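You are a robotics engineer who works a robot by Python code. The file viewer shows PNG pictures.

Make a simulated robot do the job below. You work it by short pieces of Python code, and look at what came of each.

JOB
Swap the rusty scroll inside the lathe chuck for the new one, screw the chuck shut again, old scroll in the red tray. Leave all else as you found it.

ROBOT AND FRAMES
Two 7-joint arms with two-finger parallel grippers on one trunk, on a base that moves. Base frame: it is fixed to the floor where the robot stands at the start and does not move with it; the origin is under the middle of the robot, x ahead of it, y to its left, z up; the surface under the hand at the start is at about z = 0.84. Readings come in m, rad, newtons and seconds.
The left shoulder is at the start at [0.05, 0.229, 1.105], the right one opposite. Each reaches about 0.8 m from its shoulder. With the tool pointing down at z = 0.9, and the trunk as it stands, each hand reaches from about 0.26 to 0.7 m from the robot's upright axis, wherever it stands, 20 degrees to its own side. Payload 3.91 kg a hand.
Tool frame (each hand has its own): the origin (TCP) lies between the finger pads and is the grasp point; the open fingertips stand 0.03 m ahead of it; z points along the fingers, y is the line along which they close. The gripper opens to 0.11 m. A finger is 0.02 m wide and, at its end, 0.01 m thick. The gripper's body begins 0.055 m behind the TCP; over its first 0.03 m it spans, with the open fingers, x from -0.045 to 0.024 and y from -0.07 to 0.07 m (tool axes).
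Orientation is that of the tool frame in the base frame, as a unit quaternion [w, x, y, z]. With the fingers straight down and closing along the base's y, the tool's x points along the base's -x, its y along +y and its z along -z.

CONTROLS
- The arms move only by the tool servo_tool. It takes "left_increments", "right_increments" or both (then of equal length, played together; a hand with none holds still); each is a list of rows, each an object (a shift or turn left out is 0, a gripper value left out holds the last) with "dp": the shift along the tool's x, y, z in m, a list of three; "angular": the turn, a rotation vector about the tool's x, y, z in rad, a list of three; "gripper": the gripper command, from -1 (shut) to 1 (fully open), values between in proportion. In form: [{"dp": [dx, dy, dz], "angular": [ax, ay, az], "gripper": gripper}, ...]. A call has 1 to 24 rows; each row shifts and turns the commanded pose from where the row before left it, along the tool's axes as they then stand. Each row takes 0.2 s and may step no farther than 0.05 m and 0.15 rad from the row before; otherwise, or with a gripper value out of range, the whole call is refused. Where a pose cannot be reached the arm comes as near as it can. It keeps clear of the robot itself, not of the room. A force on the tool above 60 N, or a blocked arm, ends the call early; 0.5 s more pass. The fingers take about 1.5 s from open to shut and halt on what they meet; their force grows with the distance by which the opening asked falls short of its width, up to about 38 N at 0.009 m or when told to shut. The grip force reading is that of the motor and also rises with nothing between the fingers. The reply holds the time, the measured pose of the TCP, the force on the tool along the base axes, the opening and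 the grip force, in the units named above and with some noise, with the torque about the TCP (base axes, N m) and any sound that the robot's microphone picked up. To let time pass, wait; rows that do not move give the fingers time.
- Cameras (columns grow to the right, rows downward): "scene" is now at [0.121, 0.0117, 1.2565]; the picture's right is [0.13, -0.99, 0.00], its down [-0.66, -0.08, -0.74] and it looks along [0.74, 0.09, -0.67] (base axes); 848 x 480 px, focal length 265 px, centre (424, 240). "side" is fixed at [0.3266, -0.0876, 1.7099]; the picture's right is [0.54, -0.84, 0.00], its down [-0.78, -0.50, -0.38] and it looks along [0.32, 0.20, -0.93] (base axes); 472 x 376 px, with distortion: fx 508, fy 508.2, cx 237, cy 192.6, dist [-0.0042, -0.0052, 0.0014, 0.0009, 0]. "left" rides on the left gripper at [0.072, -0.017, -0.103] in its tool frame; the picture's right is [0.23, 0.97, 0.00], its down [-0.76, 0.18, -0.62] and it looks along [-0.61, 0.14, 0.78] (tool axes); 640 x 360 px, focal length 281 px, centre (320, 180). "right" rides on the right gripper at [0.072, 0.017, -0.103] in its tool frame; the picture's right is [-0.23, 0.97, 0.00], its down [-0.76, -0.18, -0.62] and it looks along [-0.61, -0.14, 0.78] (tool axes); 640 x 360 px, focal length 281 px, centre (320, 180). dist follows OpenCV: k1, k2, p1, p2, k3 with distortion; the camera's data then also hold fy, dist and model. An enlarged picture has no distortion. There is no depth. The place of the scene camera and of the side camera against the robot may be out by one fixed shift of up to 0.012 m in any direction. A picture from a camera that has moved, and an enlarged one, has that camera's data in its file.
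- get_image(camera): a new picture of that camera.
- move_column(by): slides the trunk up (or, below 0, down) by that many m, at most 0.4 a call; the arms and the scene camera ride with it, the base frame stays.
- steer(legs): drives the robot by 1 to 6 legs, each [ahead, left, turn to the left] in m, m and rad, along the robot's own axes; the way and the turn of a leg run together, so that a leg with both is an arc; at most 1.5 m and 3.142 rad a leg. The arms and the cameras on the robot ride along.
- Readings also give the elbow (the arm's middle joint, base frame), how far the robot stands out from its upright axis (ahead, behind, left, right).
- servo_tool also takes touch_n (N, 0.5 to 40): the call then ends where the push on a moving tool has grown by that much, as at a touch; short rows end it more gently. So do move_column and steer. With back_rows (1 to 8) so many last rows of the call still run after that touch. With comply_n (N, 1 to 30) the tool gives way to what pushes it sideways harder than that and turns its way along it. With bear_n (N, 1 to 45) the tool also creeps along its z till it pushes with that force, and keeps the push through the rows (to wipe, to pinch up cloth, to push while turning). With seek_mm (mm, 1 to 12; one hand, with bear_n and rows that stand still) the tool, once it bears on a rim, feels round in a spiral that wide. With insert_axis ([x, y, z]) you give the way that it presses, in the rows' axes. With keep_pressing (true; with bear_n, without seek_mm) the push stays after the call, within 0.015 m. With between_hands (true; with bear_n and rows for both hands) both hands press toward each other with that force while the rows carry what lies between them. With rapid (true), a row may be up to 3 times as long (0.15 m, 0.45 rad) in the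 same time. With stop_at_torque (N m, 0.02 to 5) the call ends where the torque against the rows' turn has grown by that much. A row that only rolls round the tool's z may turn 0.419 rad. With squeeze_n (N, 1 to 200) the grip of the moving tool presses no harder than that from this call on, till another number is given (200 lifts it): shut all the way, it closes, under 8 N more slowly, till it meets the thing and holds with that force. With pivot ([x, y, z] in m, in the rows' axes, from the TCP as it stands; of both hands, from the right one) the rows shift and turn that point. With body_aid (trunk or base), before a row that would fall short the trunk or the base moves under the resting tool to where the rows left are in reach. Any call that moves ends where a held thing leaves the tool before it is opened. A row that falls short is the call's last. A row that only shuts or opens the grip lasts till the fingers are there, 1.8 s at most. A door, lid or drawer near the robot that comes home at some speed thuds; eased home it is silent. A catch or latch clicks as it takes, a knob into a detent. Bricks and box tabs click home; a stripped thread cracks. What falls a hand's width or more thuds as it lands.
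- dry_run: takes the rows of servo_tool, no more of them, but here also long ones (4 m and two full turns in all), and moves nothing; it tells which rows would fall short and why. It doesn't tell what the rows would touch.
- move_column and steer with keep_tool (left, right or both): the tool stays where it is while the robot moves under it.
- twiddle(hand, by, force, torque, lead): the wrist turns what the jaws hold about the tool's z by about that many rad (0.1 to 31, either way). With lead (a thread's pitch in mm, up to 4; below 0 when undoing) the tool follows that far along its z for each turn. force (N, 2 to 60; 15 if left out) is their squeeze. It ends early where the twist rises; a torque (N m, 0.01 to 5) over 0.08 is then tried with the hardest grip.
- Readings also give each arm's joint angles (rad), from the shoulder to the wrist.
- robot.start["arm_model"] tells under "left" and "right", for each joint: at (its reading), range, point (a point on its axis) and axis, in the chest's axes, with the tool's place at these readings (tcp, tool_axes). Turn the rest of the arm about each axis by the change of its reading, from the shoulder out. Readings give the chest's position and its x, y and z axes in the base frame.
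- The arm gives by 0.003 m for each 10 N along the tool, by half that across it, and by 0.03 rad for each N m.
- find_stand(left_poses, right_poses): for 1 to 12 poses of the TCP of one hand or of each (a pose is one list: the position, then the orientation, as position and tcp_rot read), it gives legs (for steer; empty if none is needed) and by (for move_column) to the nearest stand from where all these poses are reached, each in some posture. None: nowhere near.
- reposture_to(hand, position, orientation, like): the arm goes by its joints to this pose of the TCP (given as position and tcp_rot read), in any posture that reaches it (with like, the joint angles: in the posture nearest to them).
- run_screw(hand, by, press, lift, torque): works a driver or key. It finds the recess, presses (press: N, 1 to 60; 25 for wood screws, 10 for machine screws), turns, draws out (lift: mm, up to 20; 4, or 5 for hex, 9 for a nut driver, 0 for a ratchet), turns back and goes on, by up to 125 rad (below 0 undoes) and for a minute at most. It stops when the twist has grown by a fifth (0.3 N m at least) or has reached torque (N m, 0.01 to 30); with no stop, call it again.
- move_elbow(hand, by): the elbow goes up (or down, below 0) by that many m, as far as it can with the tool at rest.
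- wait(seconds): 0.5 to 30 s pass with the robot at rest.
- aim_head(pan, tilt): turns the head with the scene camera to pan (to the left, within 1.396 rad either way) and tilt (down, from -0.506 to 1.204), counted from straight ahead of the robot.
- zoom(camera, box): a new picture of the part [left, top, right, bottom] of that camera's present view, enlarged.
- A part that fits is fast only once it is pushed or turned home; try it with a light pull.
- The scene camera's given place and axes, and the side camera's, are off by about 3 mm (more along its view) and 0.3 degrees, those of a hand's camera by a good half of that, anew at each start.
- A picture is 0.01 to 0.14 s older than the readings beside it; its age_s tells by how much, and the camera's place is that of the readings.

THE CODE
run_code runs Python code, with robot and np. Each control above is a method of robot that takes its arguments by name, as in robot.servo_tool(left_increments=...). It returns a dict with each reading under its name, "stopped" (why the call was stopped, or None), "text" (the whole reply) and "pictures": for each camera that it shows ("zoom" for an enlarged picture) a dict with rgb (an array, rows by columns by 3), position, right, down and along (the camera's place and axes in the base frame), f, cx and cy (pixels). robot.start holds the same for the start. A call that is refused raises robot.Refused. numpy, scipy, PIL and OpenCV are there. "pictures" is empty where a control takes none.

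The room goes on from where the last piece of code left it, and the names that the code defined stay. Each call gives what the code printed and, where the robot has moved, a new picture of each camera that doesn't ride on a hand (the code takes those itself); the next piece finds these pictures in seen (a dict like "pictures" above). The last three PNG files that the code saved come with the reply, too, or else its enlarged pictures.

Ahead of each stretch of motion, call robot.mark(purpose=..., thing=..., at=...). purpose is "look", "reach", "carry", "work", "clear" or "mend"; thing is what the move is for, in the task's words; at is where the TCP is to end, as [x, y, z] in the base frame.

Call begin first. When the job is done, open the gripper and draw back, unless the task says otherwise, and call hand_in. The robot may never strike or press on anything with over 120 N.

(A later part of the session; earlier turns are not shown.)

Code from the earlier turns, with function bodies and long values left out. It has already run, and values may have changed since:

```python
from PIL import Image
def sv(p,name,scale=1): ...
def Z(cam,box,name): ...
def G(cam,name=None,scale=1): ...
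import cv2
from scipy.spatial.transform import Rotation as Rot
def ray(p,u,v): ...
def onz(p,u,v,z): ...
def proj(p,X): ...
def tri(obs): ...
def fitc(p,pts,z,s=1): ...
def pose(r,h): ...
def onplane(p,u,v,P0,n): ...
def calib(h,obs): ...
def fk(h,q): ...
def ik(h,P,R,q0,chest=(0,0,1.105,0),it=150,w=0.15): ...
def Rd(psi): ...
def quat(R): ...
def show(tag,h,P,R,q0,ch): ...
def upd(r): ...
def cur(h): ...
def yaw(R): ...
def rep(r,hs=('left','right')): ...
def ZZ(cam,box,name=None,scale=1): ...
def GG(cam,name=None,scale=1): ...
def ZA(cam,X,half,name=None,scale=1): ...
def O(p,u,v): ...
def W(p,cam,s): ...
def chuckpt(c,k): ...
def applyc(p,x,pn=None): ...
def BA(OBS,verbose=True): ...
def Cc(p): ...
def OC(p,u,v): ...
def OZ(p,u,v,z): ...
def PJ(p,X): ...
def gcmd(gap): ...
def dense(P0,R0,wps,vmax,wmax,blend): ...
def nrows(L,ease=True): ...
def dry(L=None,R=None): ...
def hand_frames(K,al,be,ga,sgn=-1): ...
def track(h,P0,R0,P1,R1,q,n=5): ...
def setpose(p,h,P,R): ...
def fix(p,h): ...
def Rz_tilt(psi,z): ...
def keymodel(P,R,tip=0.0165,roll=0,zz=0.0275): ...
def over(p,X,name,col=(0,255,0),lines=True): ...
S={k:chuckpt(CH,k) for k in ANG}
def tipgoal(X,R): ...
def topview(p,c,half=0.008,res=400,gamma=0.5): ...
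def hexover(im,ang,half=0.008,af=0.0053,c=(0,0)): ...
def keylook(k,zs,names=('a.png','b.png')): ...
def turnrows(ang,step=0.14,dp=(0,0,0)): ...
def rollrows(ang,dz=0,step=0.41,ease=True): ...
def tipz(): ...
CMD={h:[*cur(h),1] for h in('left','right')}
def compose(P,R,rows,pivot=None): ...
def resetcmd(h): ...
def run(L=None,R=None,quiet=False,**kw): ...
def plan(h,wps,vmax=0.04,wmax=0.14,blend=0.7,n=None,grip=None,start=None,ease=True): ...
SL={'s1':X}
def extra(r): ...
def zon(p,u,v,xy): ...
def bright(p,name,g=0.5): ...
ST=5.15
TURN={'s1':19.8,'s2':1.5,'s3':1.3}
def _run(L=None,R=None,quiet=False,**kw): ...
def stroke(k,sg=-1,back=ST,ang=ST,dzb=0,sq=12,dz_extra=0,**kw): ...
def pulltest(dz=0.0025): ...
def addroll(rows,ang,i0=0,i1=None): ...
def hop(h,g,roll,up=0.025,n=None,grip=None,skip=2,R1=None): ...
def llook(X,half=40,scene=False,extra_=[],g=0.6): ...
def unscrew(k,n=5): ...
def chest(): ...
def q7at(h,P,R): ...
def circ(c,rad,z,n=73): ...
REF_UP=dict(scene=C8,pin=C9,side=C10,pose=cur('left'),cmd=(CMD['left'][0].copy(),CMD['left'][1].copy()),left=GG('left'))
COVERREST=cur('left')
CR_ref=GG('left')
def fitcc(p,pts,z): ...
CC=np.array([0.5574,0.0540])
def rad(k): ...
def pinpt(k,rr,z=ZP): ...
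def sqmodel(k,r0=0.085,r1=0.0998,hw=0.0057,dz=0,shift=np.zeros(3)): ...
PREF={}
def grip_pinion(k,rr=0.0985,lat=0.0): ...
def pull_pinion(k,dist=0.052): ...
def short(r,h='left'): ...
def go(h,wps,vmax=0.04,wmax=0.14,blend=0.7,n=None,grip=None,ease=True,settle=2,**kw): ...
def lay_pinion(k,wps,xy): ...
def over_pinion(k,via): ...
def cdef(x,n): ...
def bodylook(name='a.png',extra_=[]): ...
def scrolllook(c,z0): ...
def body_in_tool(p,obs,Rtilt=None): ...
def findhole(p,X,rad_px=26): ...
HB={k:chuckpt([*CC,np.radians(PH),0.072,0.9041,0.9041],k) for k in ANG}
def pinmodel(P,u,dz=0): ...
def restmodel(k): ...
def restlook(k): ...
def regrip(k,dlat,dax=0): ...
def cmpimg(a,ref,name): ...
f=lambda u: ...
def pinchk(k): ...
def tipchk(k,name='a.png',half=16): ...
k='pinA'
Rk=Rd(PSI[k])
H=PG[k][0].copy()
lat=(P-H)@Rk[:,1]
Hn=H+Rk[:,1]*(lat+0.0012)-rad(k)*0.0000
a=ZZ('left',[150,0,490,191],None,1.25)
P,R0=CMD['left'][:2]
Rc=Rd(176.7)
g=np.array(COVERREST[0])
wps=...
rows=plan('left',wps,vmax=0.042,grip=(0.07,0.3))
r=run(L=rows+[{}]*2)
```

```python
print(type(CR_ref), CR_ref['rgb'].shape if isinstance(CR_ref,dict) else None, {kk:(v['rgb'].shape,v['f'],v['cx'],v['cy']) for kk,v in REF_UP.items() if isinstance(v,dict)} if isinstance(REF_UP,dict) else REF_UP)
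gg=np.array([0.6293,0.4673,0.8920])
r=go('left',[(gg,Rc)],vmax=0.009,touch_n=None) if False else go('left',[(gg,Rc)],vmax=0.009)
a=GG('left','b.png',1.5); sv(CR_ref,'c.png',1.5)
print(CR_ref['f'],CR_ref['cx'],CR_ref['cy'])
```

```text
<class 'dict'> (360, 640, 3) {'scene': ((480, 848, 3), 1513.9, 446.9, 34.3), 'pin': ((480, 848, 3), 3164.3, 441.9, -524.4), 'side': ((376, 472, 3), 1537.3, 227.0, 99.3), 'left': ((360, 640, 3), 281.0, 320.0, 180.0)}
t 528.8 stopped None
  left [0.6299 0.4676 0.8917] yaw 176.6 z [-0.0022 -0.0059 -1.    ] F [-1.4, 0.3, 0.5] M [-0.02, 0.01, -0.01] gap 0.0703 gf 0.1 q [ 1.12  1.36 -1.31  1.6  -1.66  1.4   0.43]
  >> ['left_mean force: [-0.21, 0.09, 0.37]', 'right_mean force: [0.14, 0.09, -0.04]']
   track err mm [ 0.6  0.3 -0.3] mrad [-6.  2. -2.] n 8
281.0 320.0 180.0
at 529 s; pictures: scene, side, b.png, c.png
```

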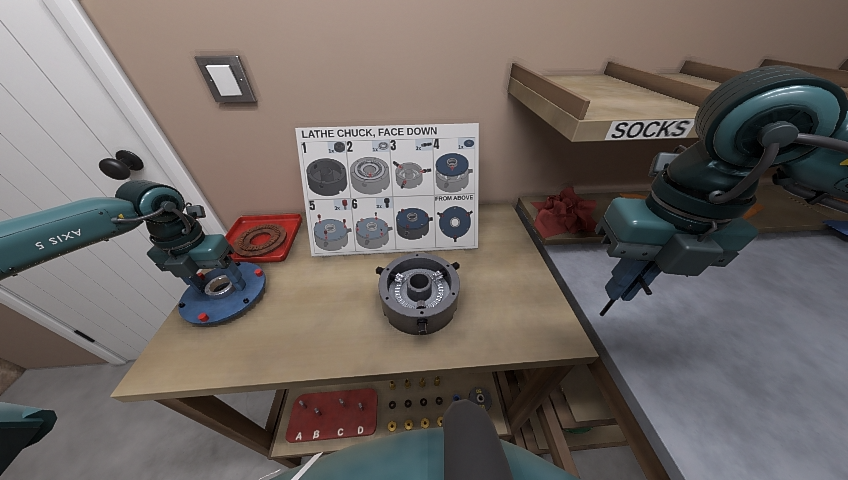

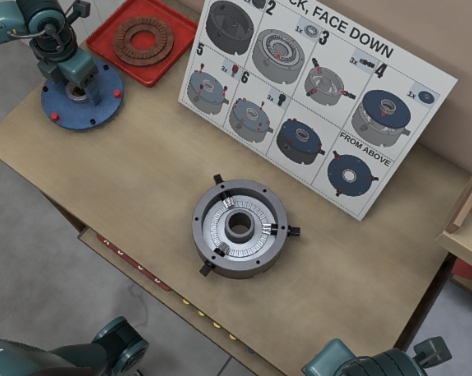

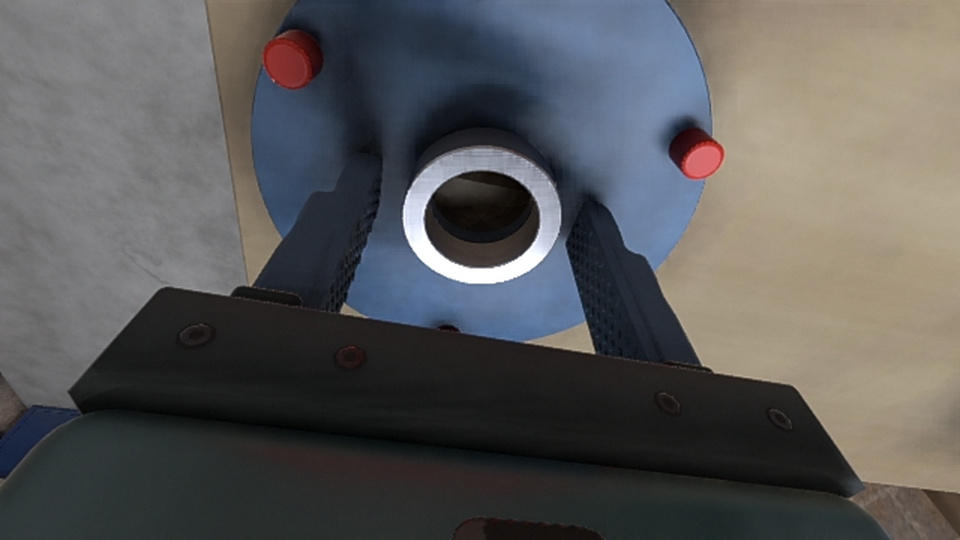

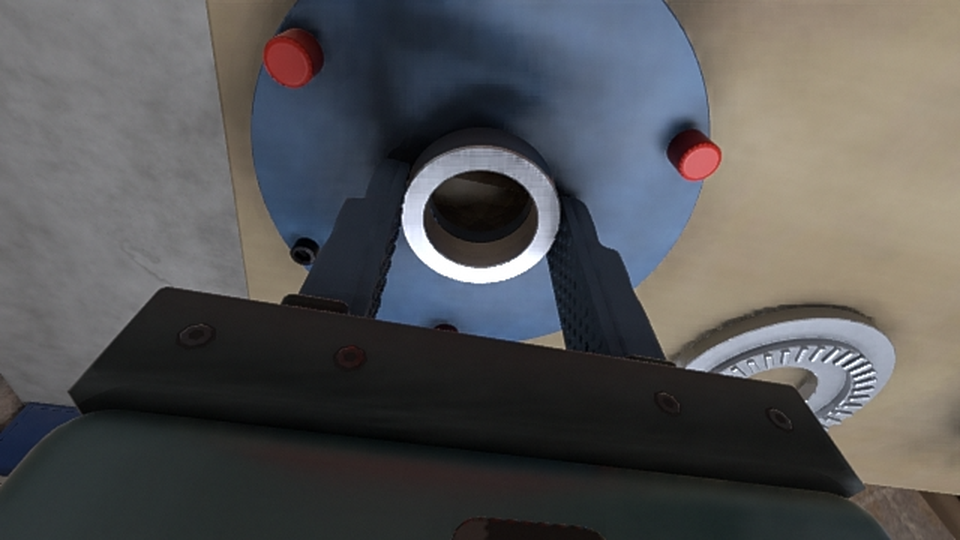

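```python
r=run(L=[{'gripper':-1}],squeeze_n=30,quiet=True); short(r)
P,R0=CMD['left'][:2]; Rc=Rd(176.9)
robot.mark(purpose='carry',thing='chuck cover',at=[0.5567,0.054,0.9466])
wps=[(P+[0,0,0.04],R0),(np.array([0.622,0.43,0.975]),Rc),(np.array([0.585,0.22,0.998]),Rc),(np.array([0.5575,0.062,0.996]),Rc),(np.array([0.5575,0.0539,0.991]),Rc)]
rows=plan('left',wps,vmax=0.032); print(len(rows))
r=run(L=rows+[{}]*3)
def cmp2(a,ref,name,s=1.5,th=(40,90)):
    g=lambda p:(255*(np.asarray(p['rgb'])/255.)**0.6).astype(np.uint8)
    A,B=g(a),g(ref); e=cv2.Canny(cv2.resize(cv2.cvtColor(B,cv2.COLOR_RGB2GRAY),None,fx=s,fy=s,interpolation=cv2.INTER_CUBIC),*th)
    A=cv2.resize(A,None,fx=s,fy=s,interpolation=cv2.INTER_CUBIC); A[e>0]=(0,255,0); Image.fromarray(A).save(name)
def rebox(cam,ref):
    p=GG(cam); s=ref['f']/p['f']; H,W=ref['rgb'].shape[:2]
    l=p['cx']-ref['cx']/s; t=p['cy']-ref['cy']/s
    return [l,t,l+W/s,t+H/s]
cmp2(GG('left'),REF_UP['left'],'a.png',2)
cmp2(ZZ('scene',rebox('scene',REF_UP['scene'])),REF_UP['scene'],'b.png',1.4)
cmp2(ZZ('side',rebox('side',REF_UP['side'])),REF_UP['side'],'c.png',2)
```

```text
t 530.0  [0.63   0.4674 0.8916] yaw 177 F [0.6, -0.4, 0.4] M [0.03, -0.02, 0.01] gap 0.0522 q7 0.426 ['left_mean force: [-0.25, 0.02, 0.17]']
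17
t 534.8 stopped None
  left [0.5577 0.0557 0.9907] yaw 176.9 z [-0.002   0.0001 -1.    ] F [0.4, -0.3, -13.7] M [0.01, -0.02, 0.03] gap 0.0522 gf 29.9 q [ 1.45  0.42 -1.36  1.68 -1.66  1.74  1.44]
  >> ['left_mean force: [-0.1, -0.33, -13.53]', 'right_mean force: [-0.09, 0.24, -0.11]']
   track err mm [ 0.2  1.8 -0.3] mrad [0. 2. 0.] n 8
at 535 s; pictures: scene, side, a.png, b.png, c.png
```

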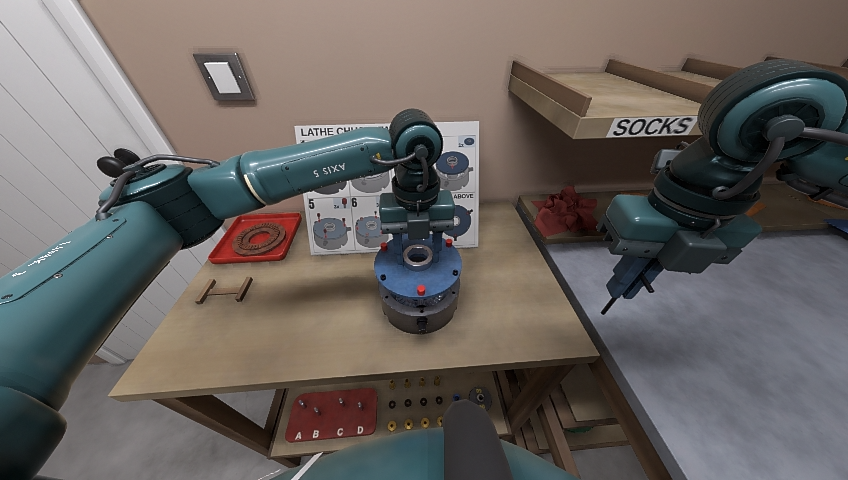

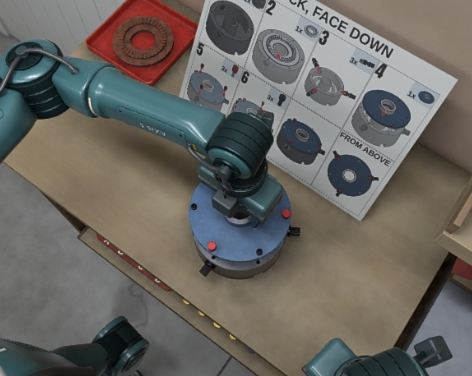

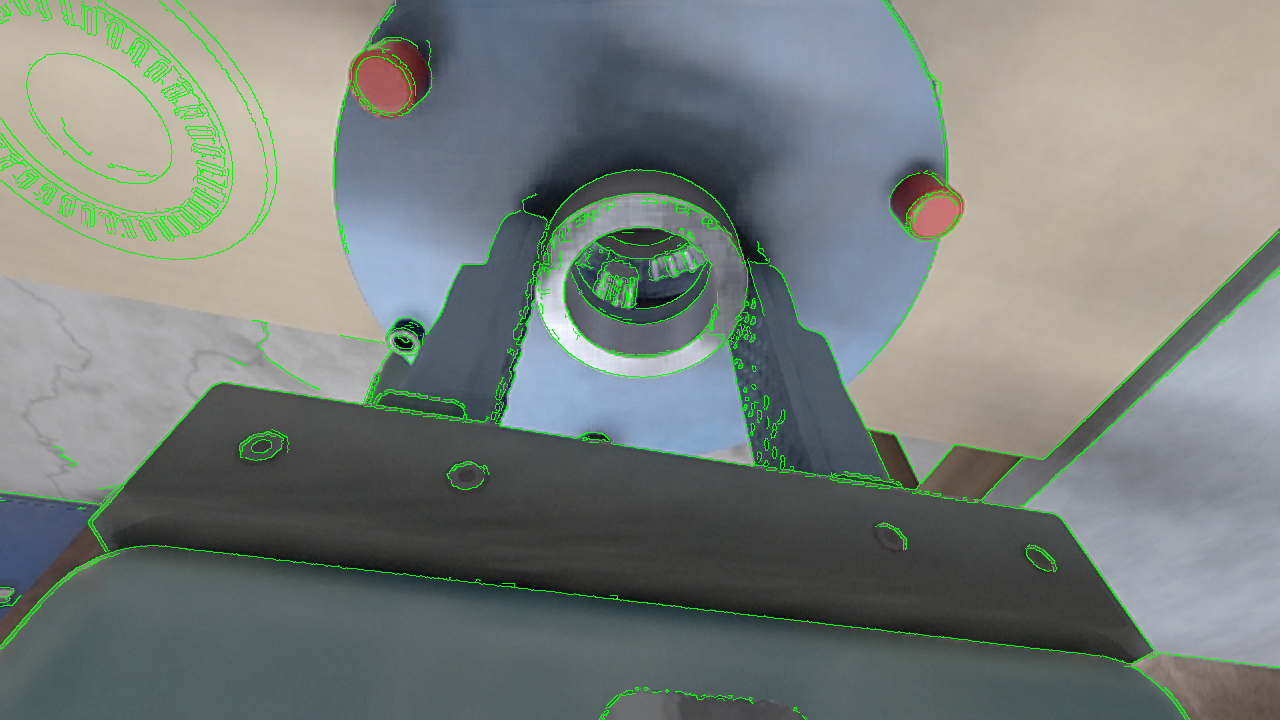

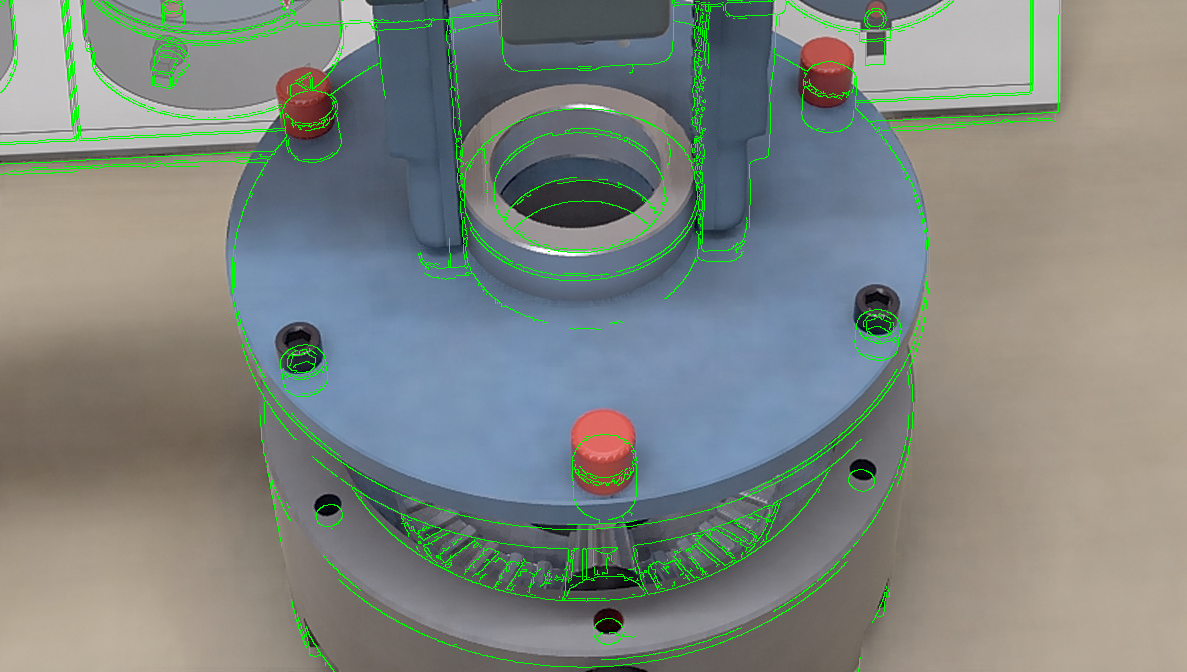

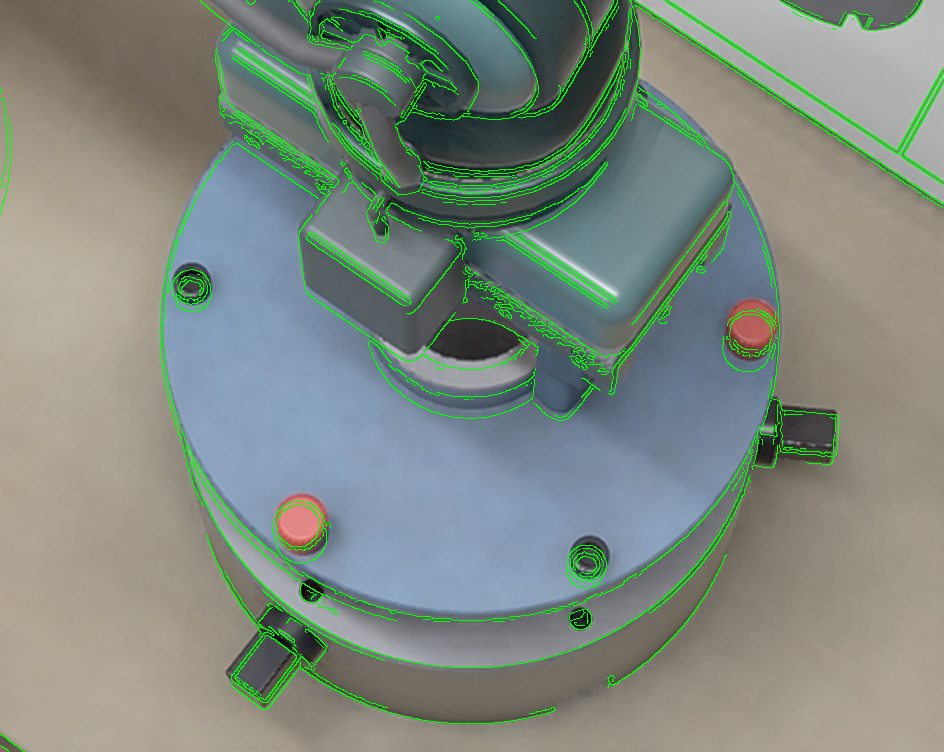

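```python
resetcmd('left'); CMD['left'][0]=np.array([0.5576,0.0551,0.9908]); CMD['left'][1]=Rc@np.eye(3)
g=np.array([0.5568,0.054,0.959])
r=go('left',[(g+[0,0,0.012],Rc),(g,Rc)],vmax=0.009,settle=3)
P,R=cur('left'); zc=P[2]-0.0424+0.0082
def coverlook(zc,off=(0,0)):
    c=np.r_[CC+np.array(off),zc]; t=np.linspace(0,2*np.pi,121)
    ring=lambda r,z:[np.array([[c[0]+r*np.cos(a),c[1]+r*np.sin(a),z]]) for a in t[::2]]
    marks=[np.array([[HB[k][0]+off[0],HB[k][1]+off[1],zc+(0.0127 if k.startswith('pin') else 0.0062)]]) for k in HB]
    A=ZA('side',c-[0,0,0.005],52,None,2.2); over(A,ring(0.08,zc)+marks,'a.png')
    B=ZA('scene',c-[0,0,0.01],42,None,1.5); over(B,ring(0.08,zc)+marks,'b.png'); return A,B
print(HB.keys()); A,B=coverlook(zc)
```

```text
t 536.7 stopped None
  left [0.5563 0.0544 0.9566] yaw 176.9 z [-0.002   0.0001 -1.    ] F [0.4, -0.7, -13.6] M [-0.01, 0.03, 0.0] gap 0.0522 gf 29.7 q [ 1.4   0.42 -1.4   1.68 -1.72  1.68  1.44]
  >> ['left_mean force: [0.06, 0.04, -13.68]', 'right_mean force: [-0.22, -0.2, -0.24]']
   track err mm [-0.5  0.4 -2.4] mrad [0. 2. 0.] n 1
dict_keys(['pinA', 'pinB', 'pinC', 's1', 's2', 's3'])
at 537 s; pictures: scene, side, a.png, b.png
```

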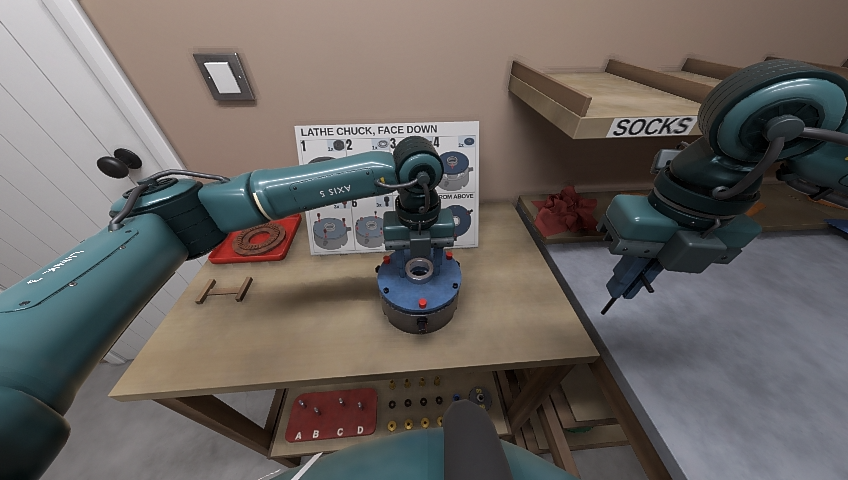

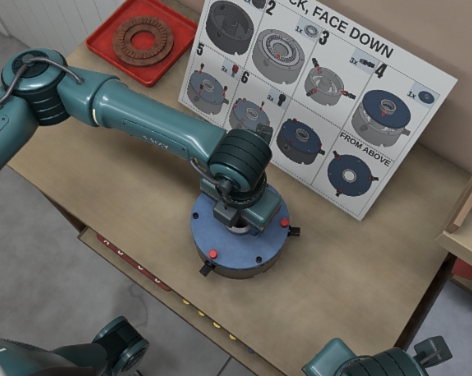

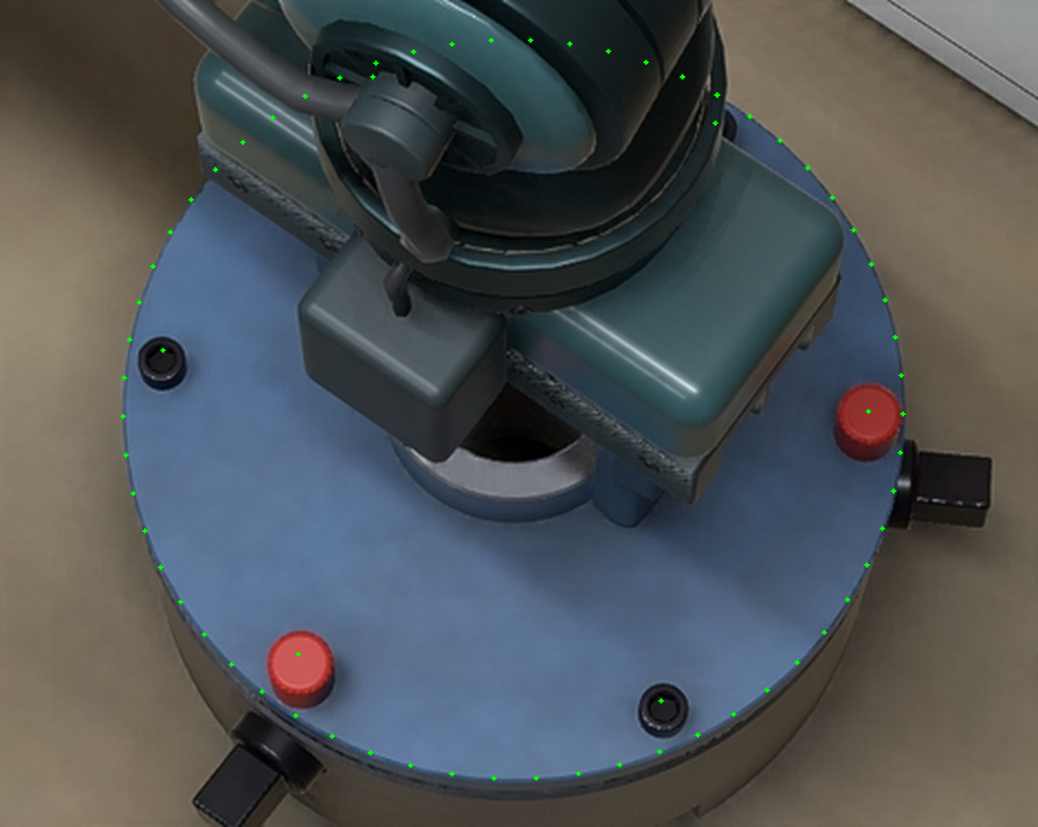

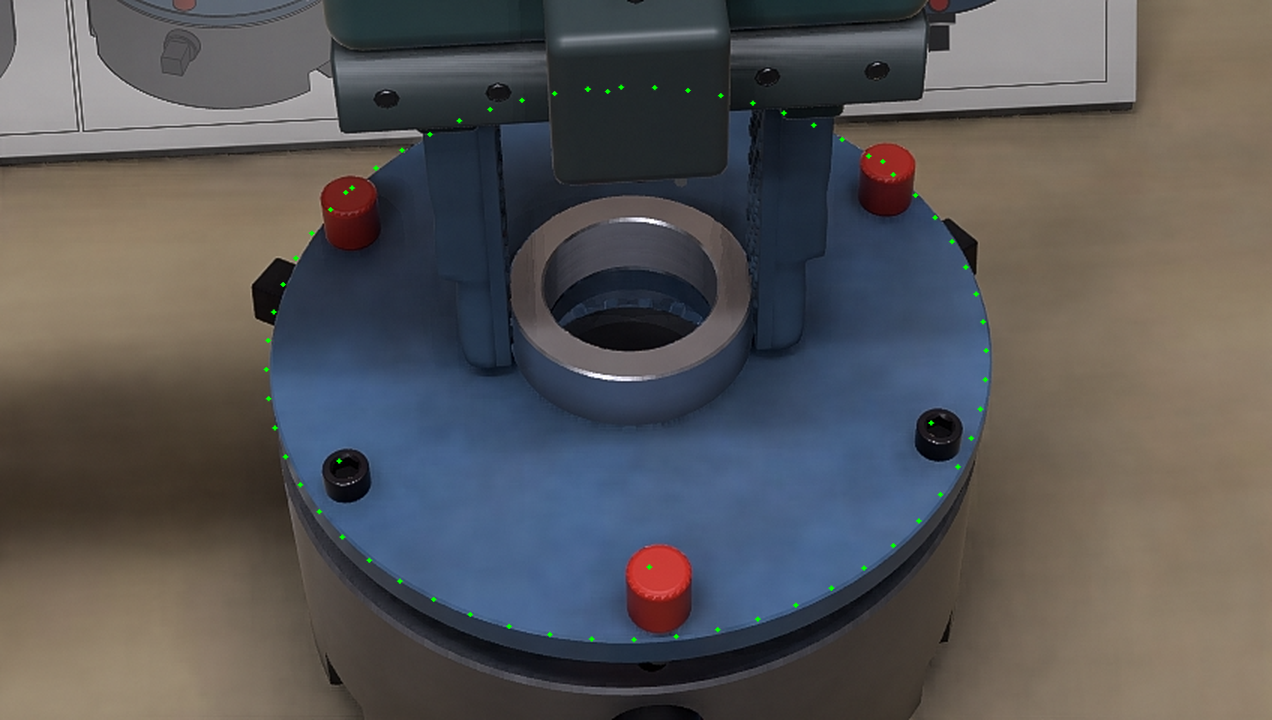

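```python
from scipy import ndimage as ndi
from scipy.optimize import least_squares
def ringpts(c,r,z,a): return np.c_[c[0]+r*np.cos(a),c[1]+r*np.sin(a),np.full(len(a),z)]
def polar(p,c,z,a,rr):
    "unwrap: rows=radius, cols=angle"
    im=np.asarray(p['rgb']).astype(float); out=np.zeros((len(rr),len(a),3))
    for i,r_ in enumerate(rr):
        U=PJ(p,ringpts(c,r_,z,a))/p['s']-0.5
        for ch in range(3): out[i,:,ch]=ndi.map_coordinates(im[...,ch],[U[:,1],U[:,0]],order=1,mode='constant')
    return out
def showpolar(items,name):
    ims=[]
    for p,z in items:
        a=np.radians(np.linspace(-30,330,1081)); rr=np.linspace(0.074,0.086,121)
        o=polar(p,CC,z,a,rr); o=(255*(o/255)**0.55).astype(np.uint8).copy()
        o[60,::6]=(0,255,0); o[50,::18]=(255,255,0); o[70,::18]=(255,255,0)
        for d in range(0,360,30): cv2.putText(o,str(d),((d+30)*3-8,12),0,0.4,(255,0,0),1)
        ims.append(o); ims.append(np.full((4,1081,3),255,np.uint8))
    Image.fromarray(np.vstack(ims)).save(name)
A=ZA('side',np.r_[CC,0.912],56,None,1); B=ZA('scene',np.r_[CC,0.912],44,None,1)
showpolar([(A,zc),(A,0.9041),(B,zc),(B,0.9041)],'a.png')
ZA('scene',pinpt('pinA',0.072,0.912),12,'b.png',1)
print(zc)
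import os; fs=sorted(os.listdir('.')); print(len(fs),fs[:10],os.getcwd())
```

```text
0.9224
10 ['.link', '.mark', '.new', '.shown', 'a.png', 'b.png', 'c.png', 'now.json', 'pics', 'printed.txt'] /workdir/runs/start0
at 537 s; pictures: a.png, b.png
```

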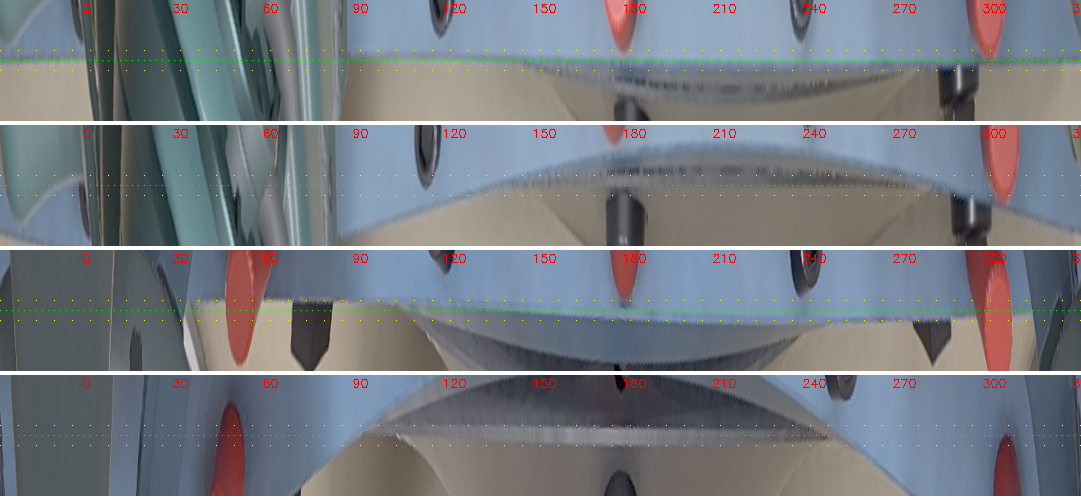

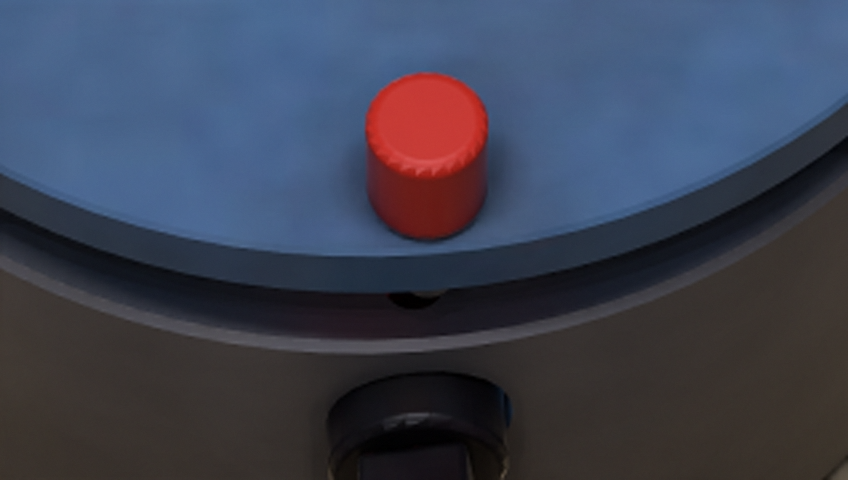

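```python
dw=np.array([0.0007,0.0009,0]); R=CMD['left'][1]
rows=[{'dp':[float(x) for x in R.T@dw],'angular':[0,0,0.008]},{}]
r=run(L=rows,quiet=True); short(r)
ZA('scene',pinpt('pinA',0.072,0.912),12,'c.png',1)
r=run(L=[{'dp':[0,0,0.0016]}]*9,touch_n=9)
P,R=cur('left'); A,B=coverlook(max(P[2]-0.0342,0.9123))
```

```text
t 537.2  [0.5566 0.0526 0.9573] yaw 176 F [0.7, -0.8, -13.6] M [-0.01, -0.02, 0.01] gap 0.0522 q7 1.433 []
t 539.3 stopped None
  left [0.5571 0.0543 0.946 ] yaw 176.4 z [-0.002   0.0001 -1.    ] F [0.6, 0.8, -7.7] M [0.06, 0.17, 0.04] gap 0.0522 gf 30.0 q [ 1.38  0.42 -1.41  1.67 -1.73  1.66  1.43]
   track err mm [-0.4 -0.6  1.4] mrad [0. 2. 0.] n 1
at 539 s; pictures: scene, side, c.png, a.png, b.png
```

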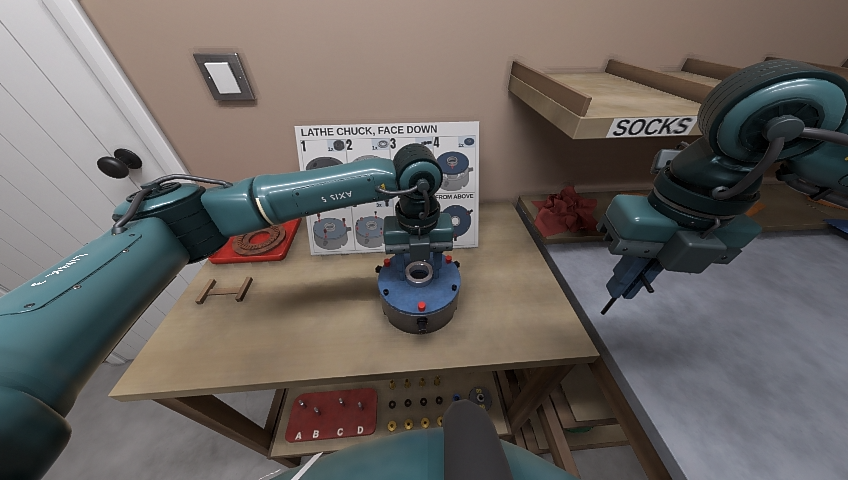

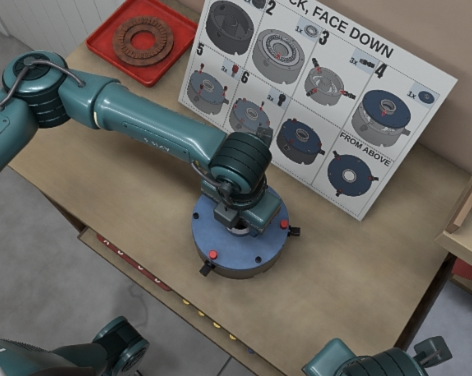

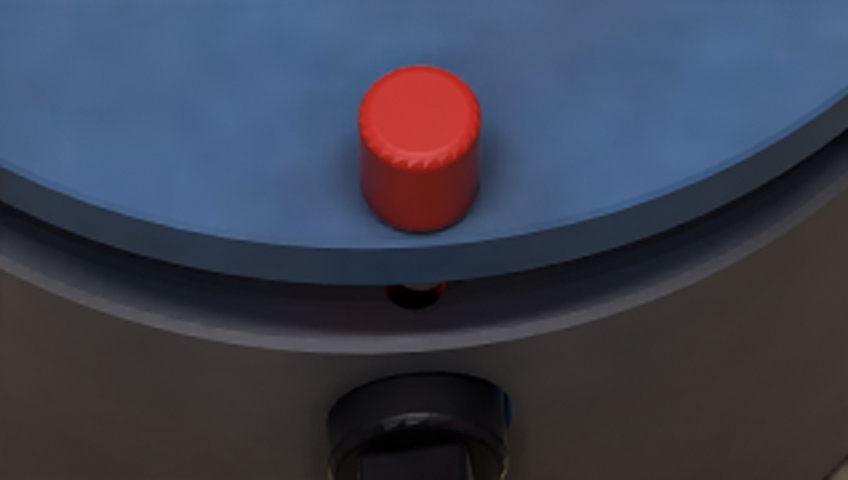

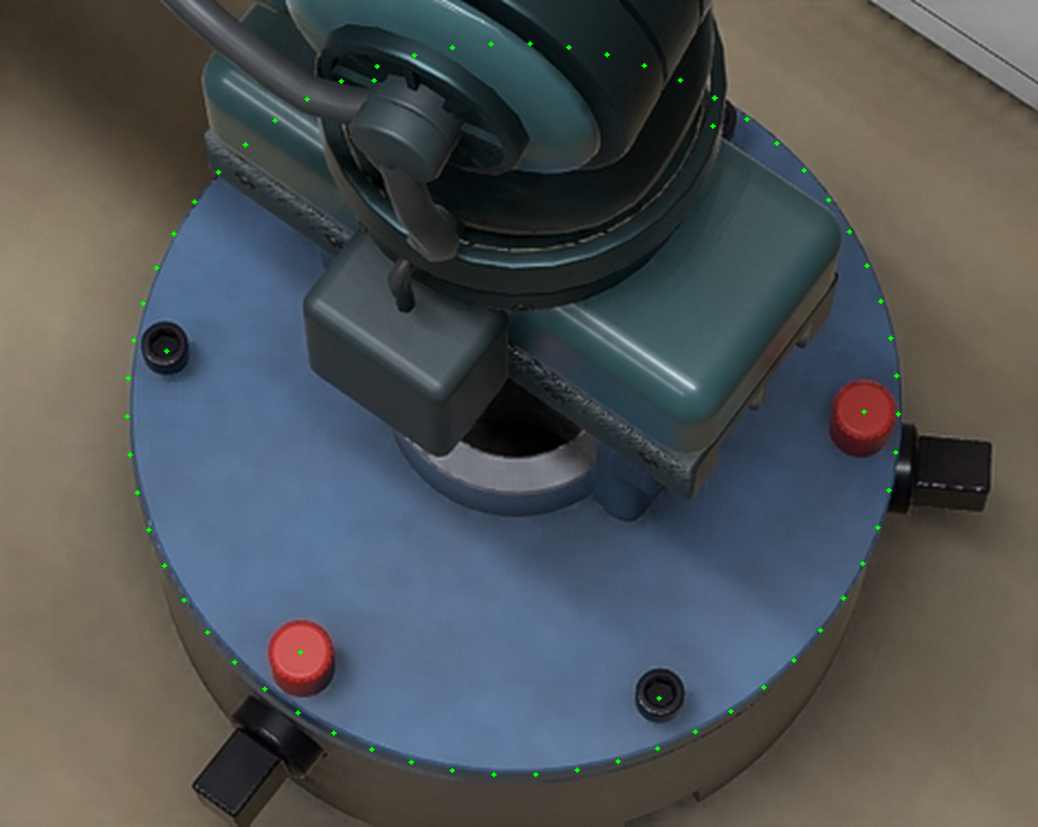

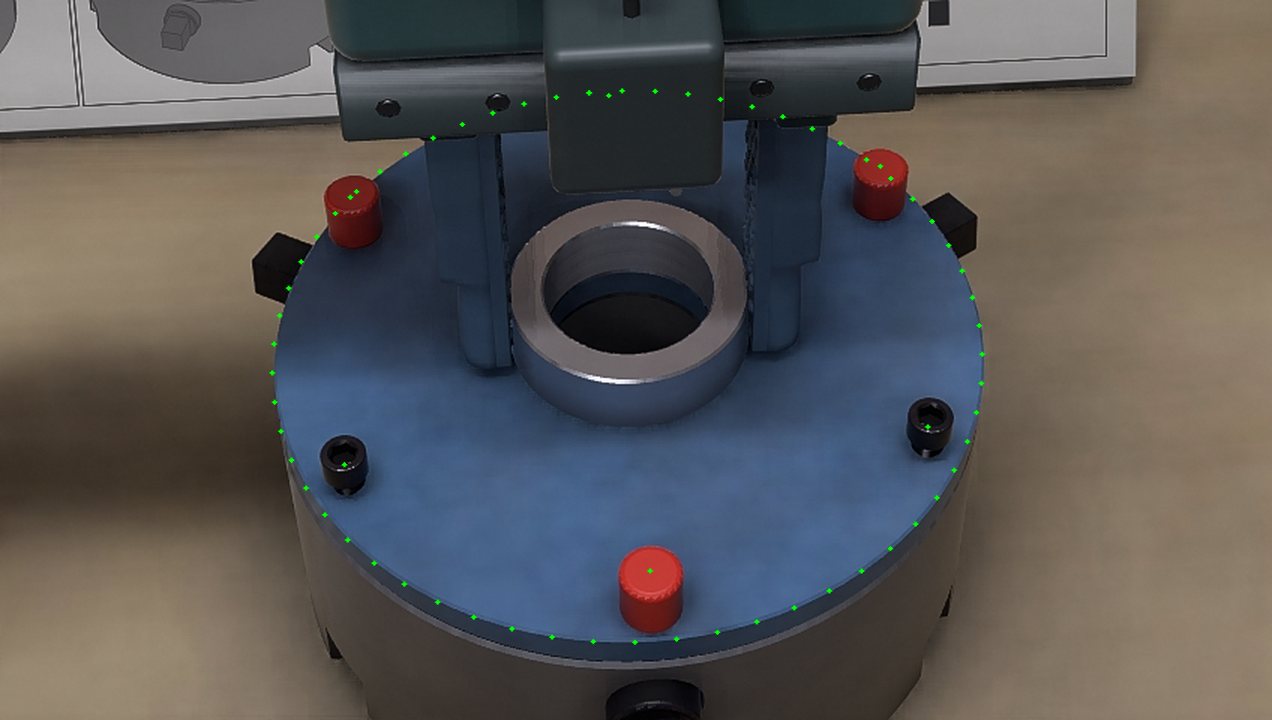

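```python
r=run(L=[{'dp':[0,0,0.0011]}]*2+[{}]*2,quiet=True); short(r)
A=ZA('side',np.r_[CC,0.912],56,None,1); B=ZA('scene',np.r_[CC,0.912],44,None,1)
showpolar([(A,0.9123),(A,0.9041),(B,0.9123),(B,0.9041)],'a.png')
print(S,SL,HB,TURN)
```

```text
t 540.2  [0.5571 0.0543 0.946 ] yaw 176 F [0.7, -0.1, 0.2] M [-0.02, 0.05, 0.07] gap 0.0522 q7 1.428 ['left_mean force: [0.38, 0.68, -0.63]']
{'pinA': array([0.4854, 0.0582, 0.925 ]), 'pinB': array([ 0.5896, -0.0102,  0.925 ]), 'pinC': array([0.5968, 0.1142, 0.925 ]), 's1': array([0.5249, 0.1184, 0.9183]), 's2': array([ 0.5178, -0.0061,  0.9183]), 's3': array([0.6291, 0.05  , 0.9183])} {'s1': array([0.5241, 0.1186, 0.9187]), 's2': array([ 0.5169, -0.0053,  0.9187]), 's3': array([0.6282, 0.05  , 0.9187])} {'pinA': array([0.4855, 0.0582, 0.9041]), 'pinB': array([ 0.5897, -0.0103,  0.9041]), 'pinC': array([0.597 , 0.1142, 0.9041]), 's1': array([0.5251, 0.1183, 0.9041]), 's2': array([ 0.5178, -0.0062,  0.9041]), 's3': array([0.6293, 0.0498, 0.9041])} {'s1': 35.25, 's2': 32.4, 's3': 32.199999999999996}
at 540 s; pictures: scene, side, a.png
```

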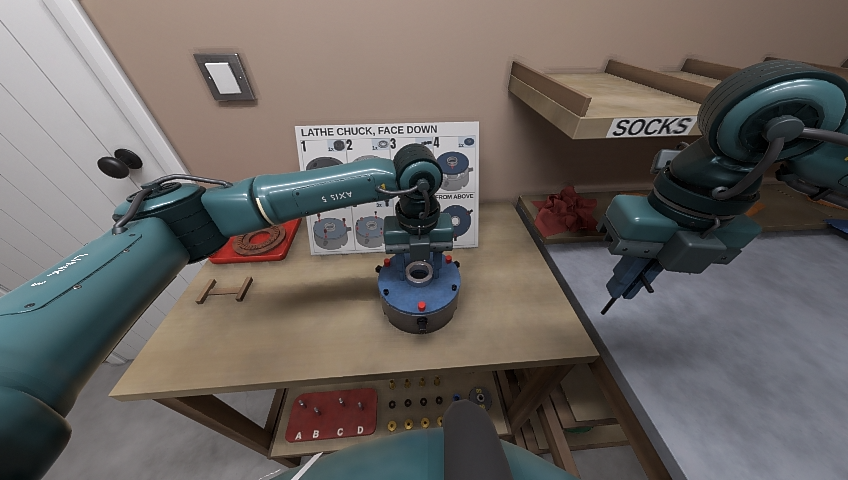

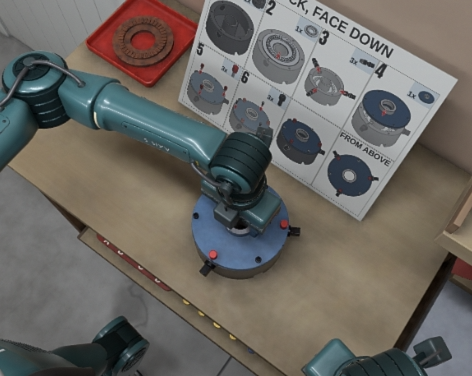

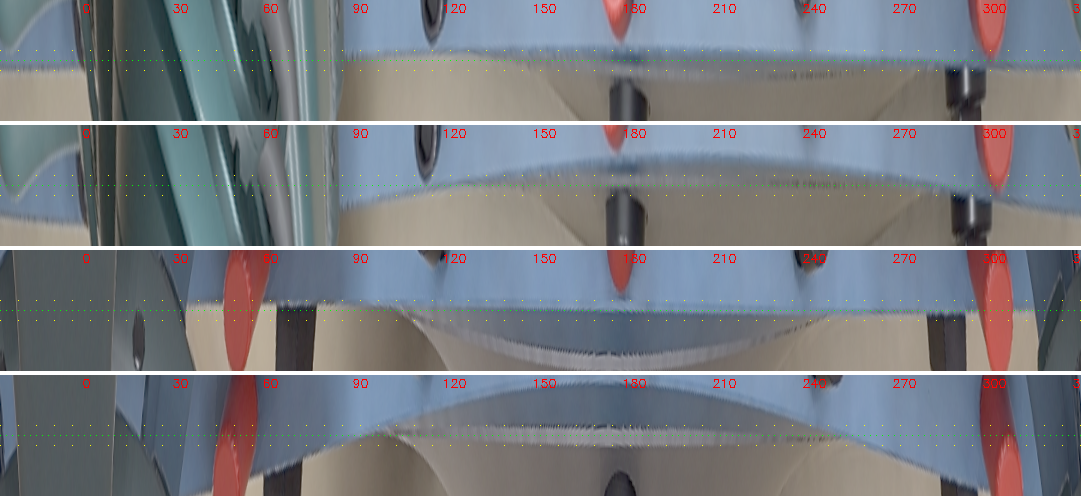

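```python
robot.mark(purpose='clear',thing='chuck cover',at=[0.557,0.054,0.975])
r=run(L=[{'gripper':gcmd(0.066)}],quiet=True); short(r)
resetcmd('left'); P,R0=CMD['left'][:2]
k='s1'; Rs=Rd(239); g=np.r_[SL[k][:2],0.962]
robot.mark(purpose='reach',thing='screw',at=[float(g[0]),float(g[1]),0.948])
wps=[(P+[0,0,0.03],R0),(np.r_[(P[:2]+g[:2])/2,0.984],Rd(205)),(g+[0,0,0.018],Rs)]
rows=plan('left',wps,vmax=0.025,grip=(0.018,0.35)); print(len(rows))
rows2=plan('left',[(g,Rs)],vmax=0.01,start=wps[-1],ease=False)
r=run(L=rows+rows2+[{}]*2)
X=np.r_[SL[k][:2],0.9225]
A1,A2=llook(X,half=40,scene=True)
```

```text
t 542.4  [0.5566 0.0542 0.9465] yaw 176 F [0.6, 0.7, 0.2] M [0.04, 0.0, -0.01] gap 0.0663 q7 1.428 ['left_mean force: [-0.58, -0.05, -2.18]']
11
t 545.4 stopped None
  left [0.5239 0.1172 0.9582] yaw -121.2 z [ 0.  0. -1.] F [0.1, -0.1, -0.4] M [0.02, 0.01, -0.02] gap 0.0176 gf 0.0 q [ 1.33  0.63 -1.34  1.96 -1.72  1.72  2.57]
  >> ['left_mean force: [-0.51, 0.05, -0.48]', 'right_mean force: [0.08, -0.16, -0.56]']
   track err mm [-0.2 -1.4 -3.8] mrad [-0. -0. -3.] n 1
pred [[395.0, 228.0]] [[415.0, 241.0]] in tool [ 0.0013 -0.0006  0.0357]
at 545 s; pictures: scene, side, a.png, b.png
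```

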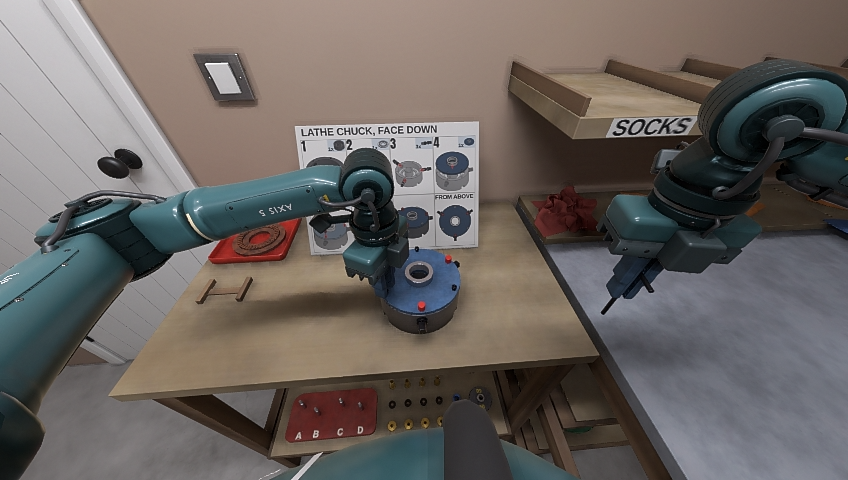

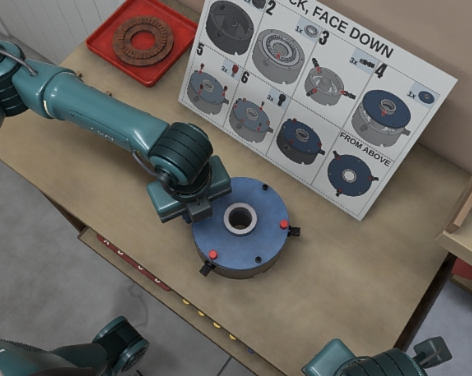

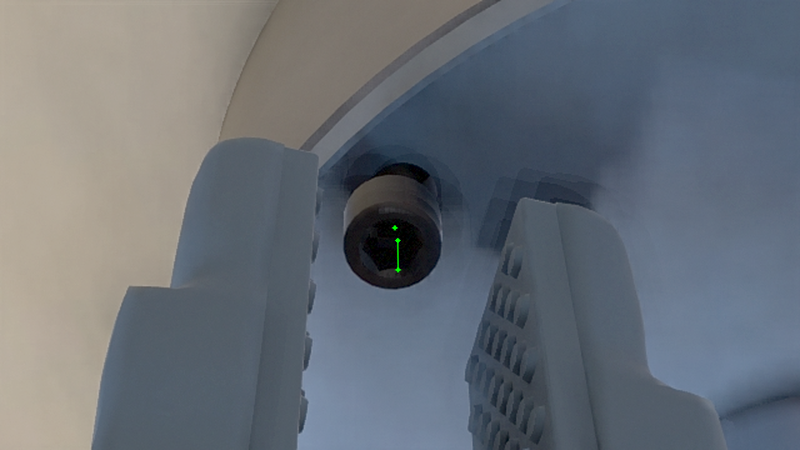

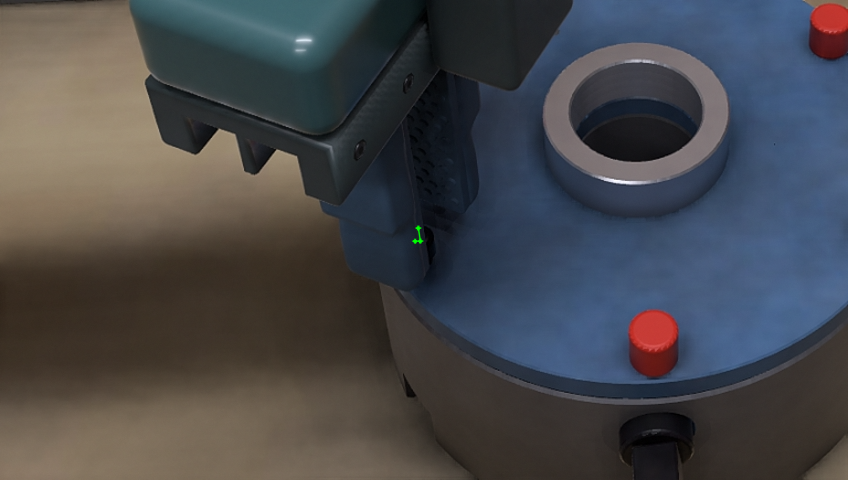

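```python
X=OZ(A1,392,247,0.9225); P,R=cur('left'); print(X,R.T@(X-P))
resetcmd('left'); Rs=CMD['left'][1]
g=np.r_[X[:2],0.9478]
r=go('left',[(g+[0,0,0.005],Rd(238.8)),(g,Rd(238.8))],vmax=0.005,quiet=True,settle=1); short(r)
robot.mark(purpose='work',thing='screw',at=[float(g[0]),float(g[1]),0.944])
TURN[k]=0
r=stroke(k,sg=+1,back=0,dz_extra=0.0008)
```

```text
[0.5231 0.1167 0.9225] [-0.0008 -0.0004  0.0357]
  t 546.5  [0.5232 0.1196 0.9474] yaw -121 F [-0.9, 0.9, 0.0] M [0.01, 0.02, -0.01] gap 0.0176 q7 2.574 []
  t 547.6  [0.5246 0.1172 0.9476] yaw -121 F [2.4, -0.1, 0.7] M [-0.01, 0.01, -0.02] gap 0.0089 q7 2.576 ['left_mean force: [0.81, -0.2, 0.18]']
  t 550.8  [0.524  0.1179 0.9462] yaw -56 F [2.5, 2.0, -0.3] M [0.0, -0.06, -0.02] gap 0.0089 q7 -2.552 []
s1 turns out -0.82
at 551 s; pictures: scene, side
```

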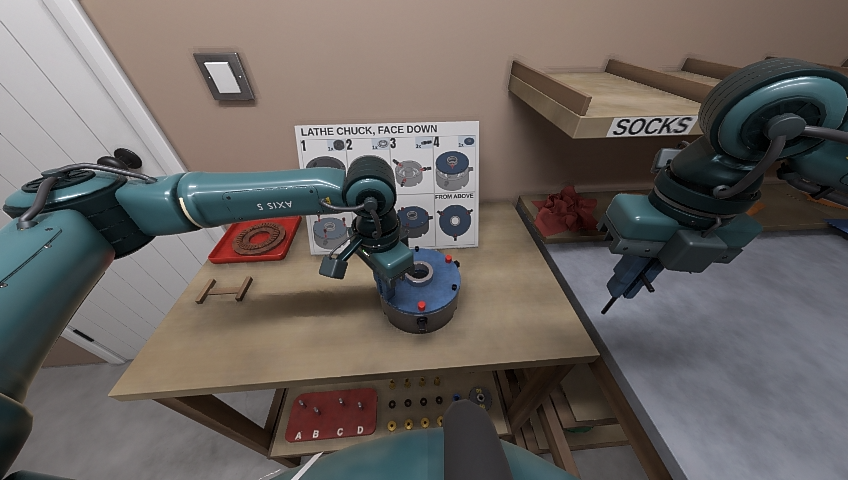

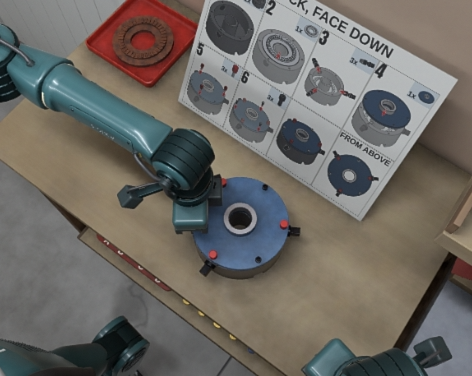

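```python
def stroke2(k,dw=(0,0,0),back=ST,ang=ST,sq=12,dz_extra=0,look=None,**kw):
    "open, roll back (shifting by dw in the base frame), pinch, turn clockwise"
    R=CMD['left'][1]; rows=rollrows(-back); acc=0; n=len(rows)
    for w in rows:
        Ri=R@Rot.from_rotvec([0,0,acc]).as_matrix(); w['dp']=[float(x) for x in Ri.T@np.array(dw)/n]; acc+=w['angular'][2]
    pre=[{'gripper':gcmd(0.017)}]
    try: r=run(L=pre+rows+[{'gripper':-1}],squeeze_n=sq,quiet=True)
    except robot.Refused as e:
        print('refused',str(e)[:120]); raise
    short(r)
    if look: look()
    if r['stopped']: return r
    r=run(L=rollrows(ang,dz=ang/6.283*0.001+dz_extra),quiet=True,**kw); short(r)
    TURN[k]-=ang; print(k,'turns in %.2f'%(-TURN[k]/6.283)); return r
def headlook(k,name='a.png',cam='scene',half=14):
    X=np.r_[HB[k][:2],0.9185]; p=ZA(cam,X,half,None,1); bright_=dict(p); bright_['rgb']=(255*(np.asarray(p['rgb'])/255.)**0.55).astype(np.uint8)
    over(bright_,[np.array([X+[0,0,dz]]) for dz in(-0.0062,0,0.002,0.004)],name); return p
r=stroke2(k,dw=(0.0004,0.0004,0),dz_extra=0.0002)
headlook(k); A1=ZZ('left',[250,80,390,159],None,1.25); B=dict(A1); B['rgb']=(255*(np.asarray(A1['rgb'])/255.)**0.55).astype(np.uint8); sv(B,'b.png',1.25)
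```

```text
t 555.1  [0.5237 0.1184 0.9463] yaw -121 F [0.4, -0.3, 0.3] M [-0.03, -0.02, 0.0] gap 0.0089 q7 2.578 []
  t 558.3  [0.5237 0.1177 0.9444] yaw -56 F [4.1, 2.3, 1.0] M [0.04, -0.12, 0.01] gap 0.0089 q7 -2.553 []
s1 turns in 1.64
at 558 s; pictures: scene, side, a.png, b.png
```

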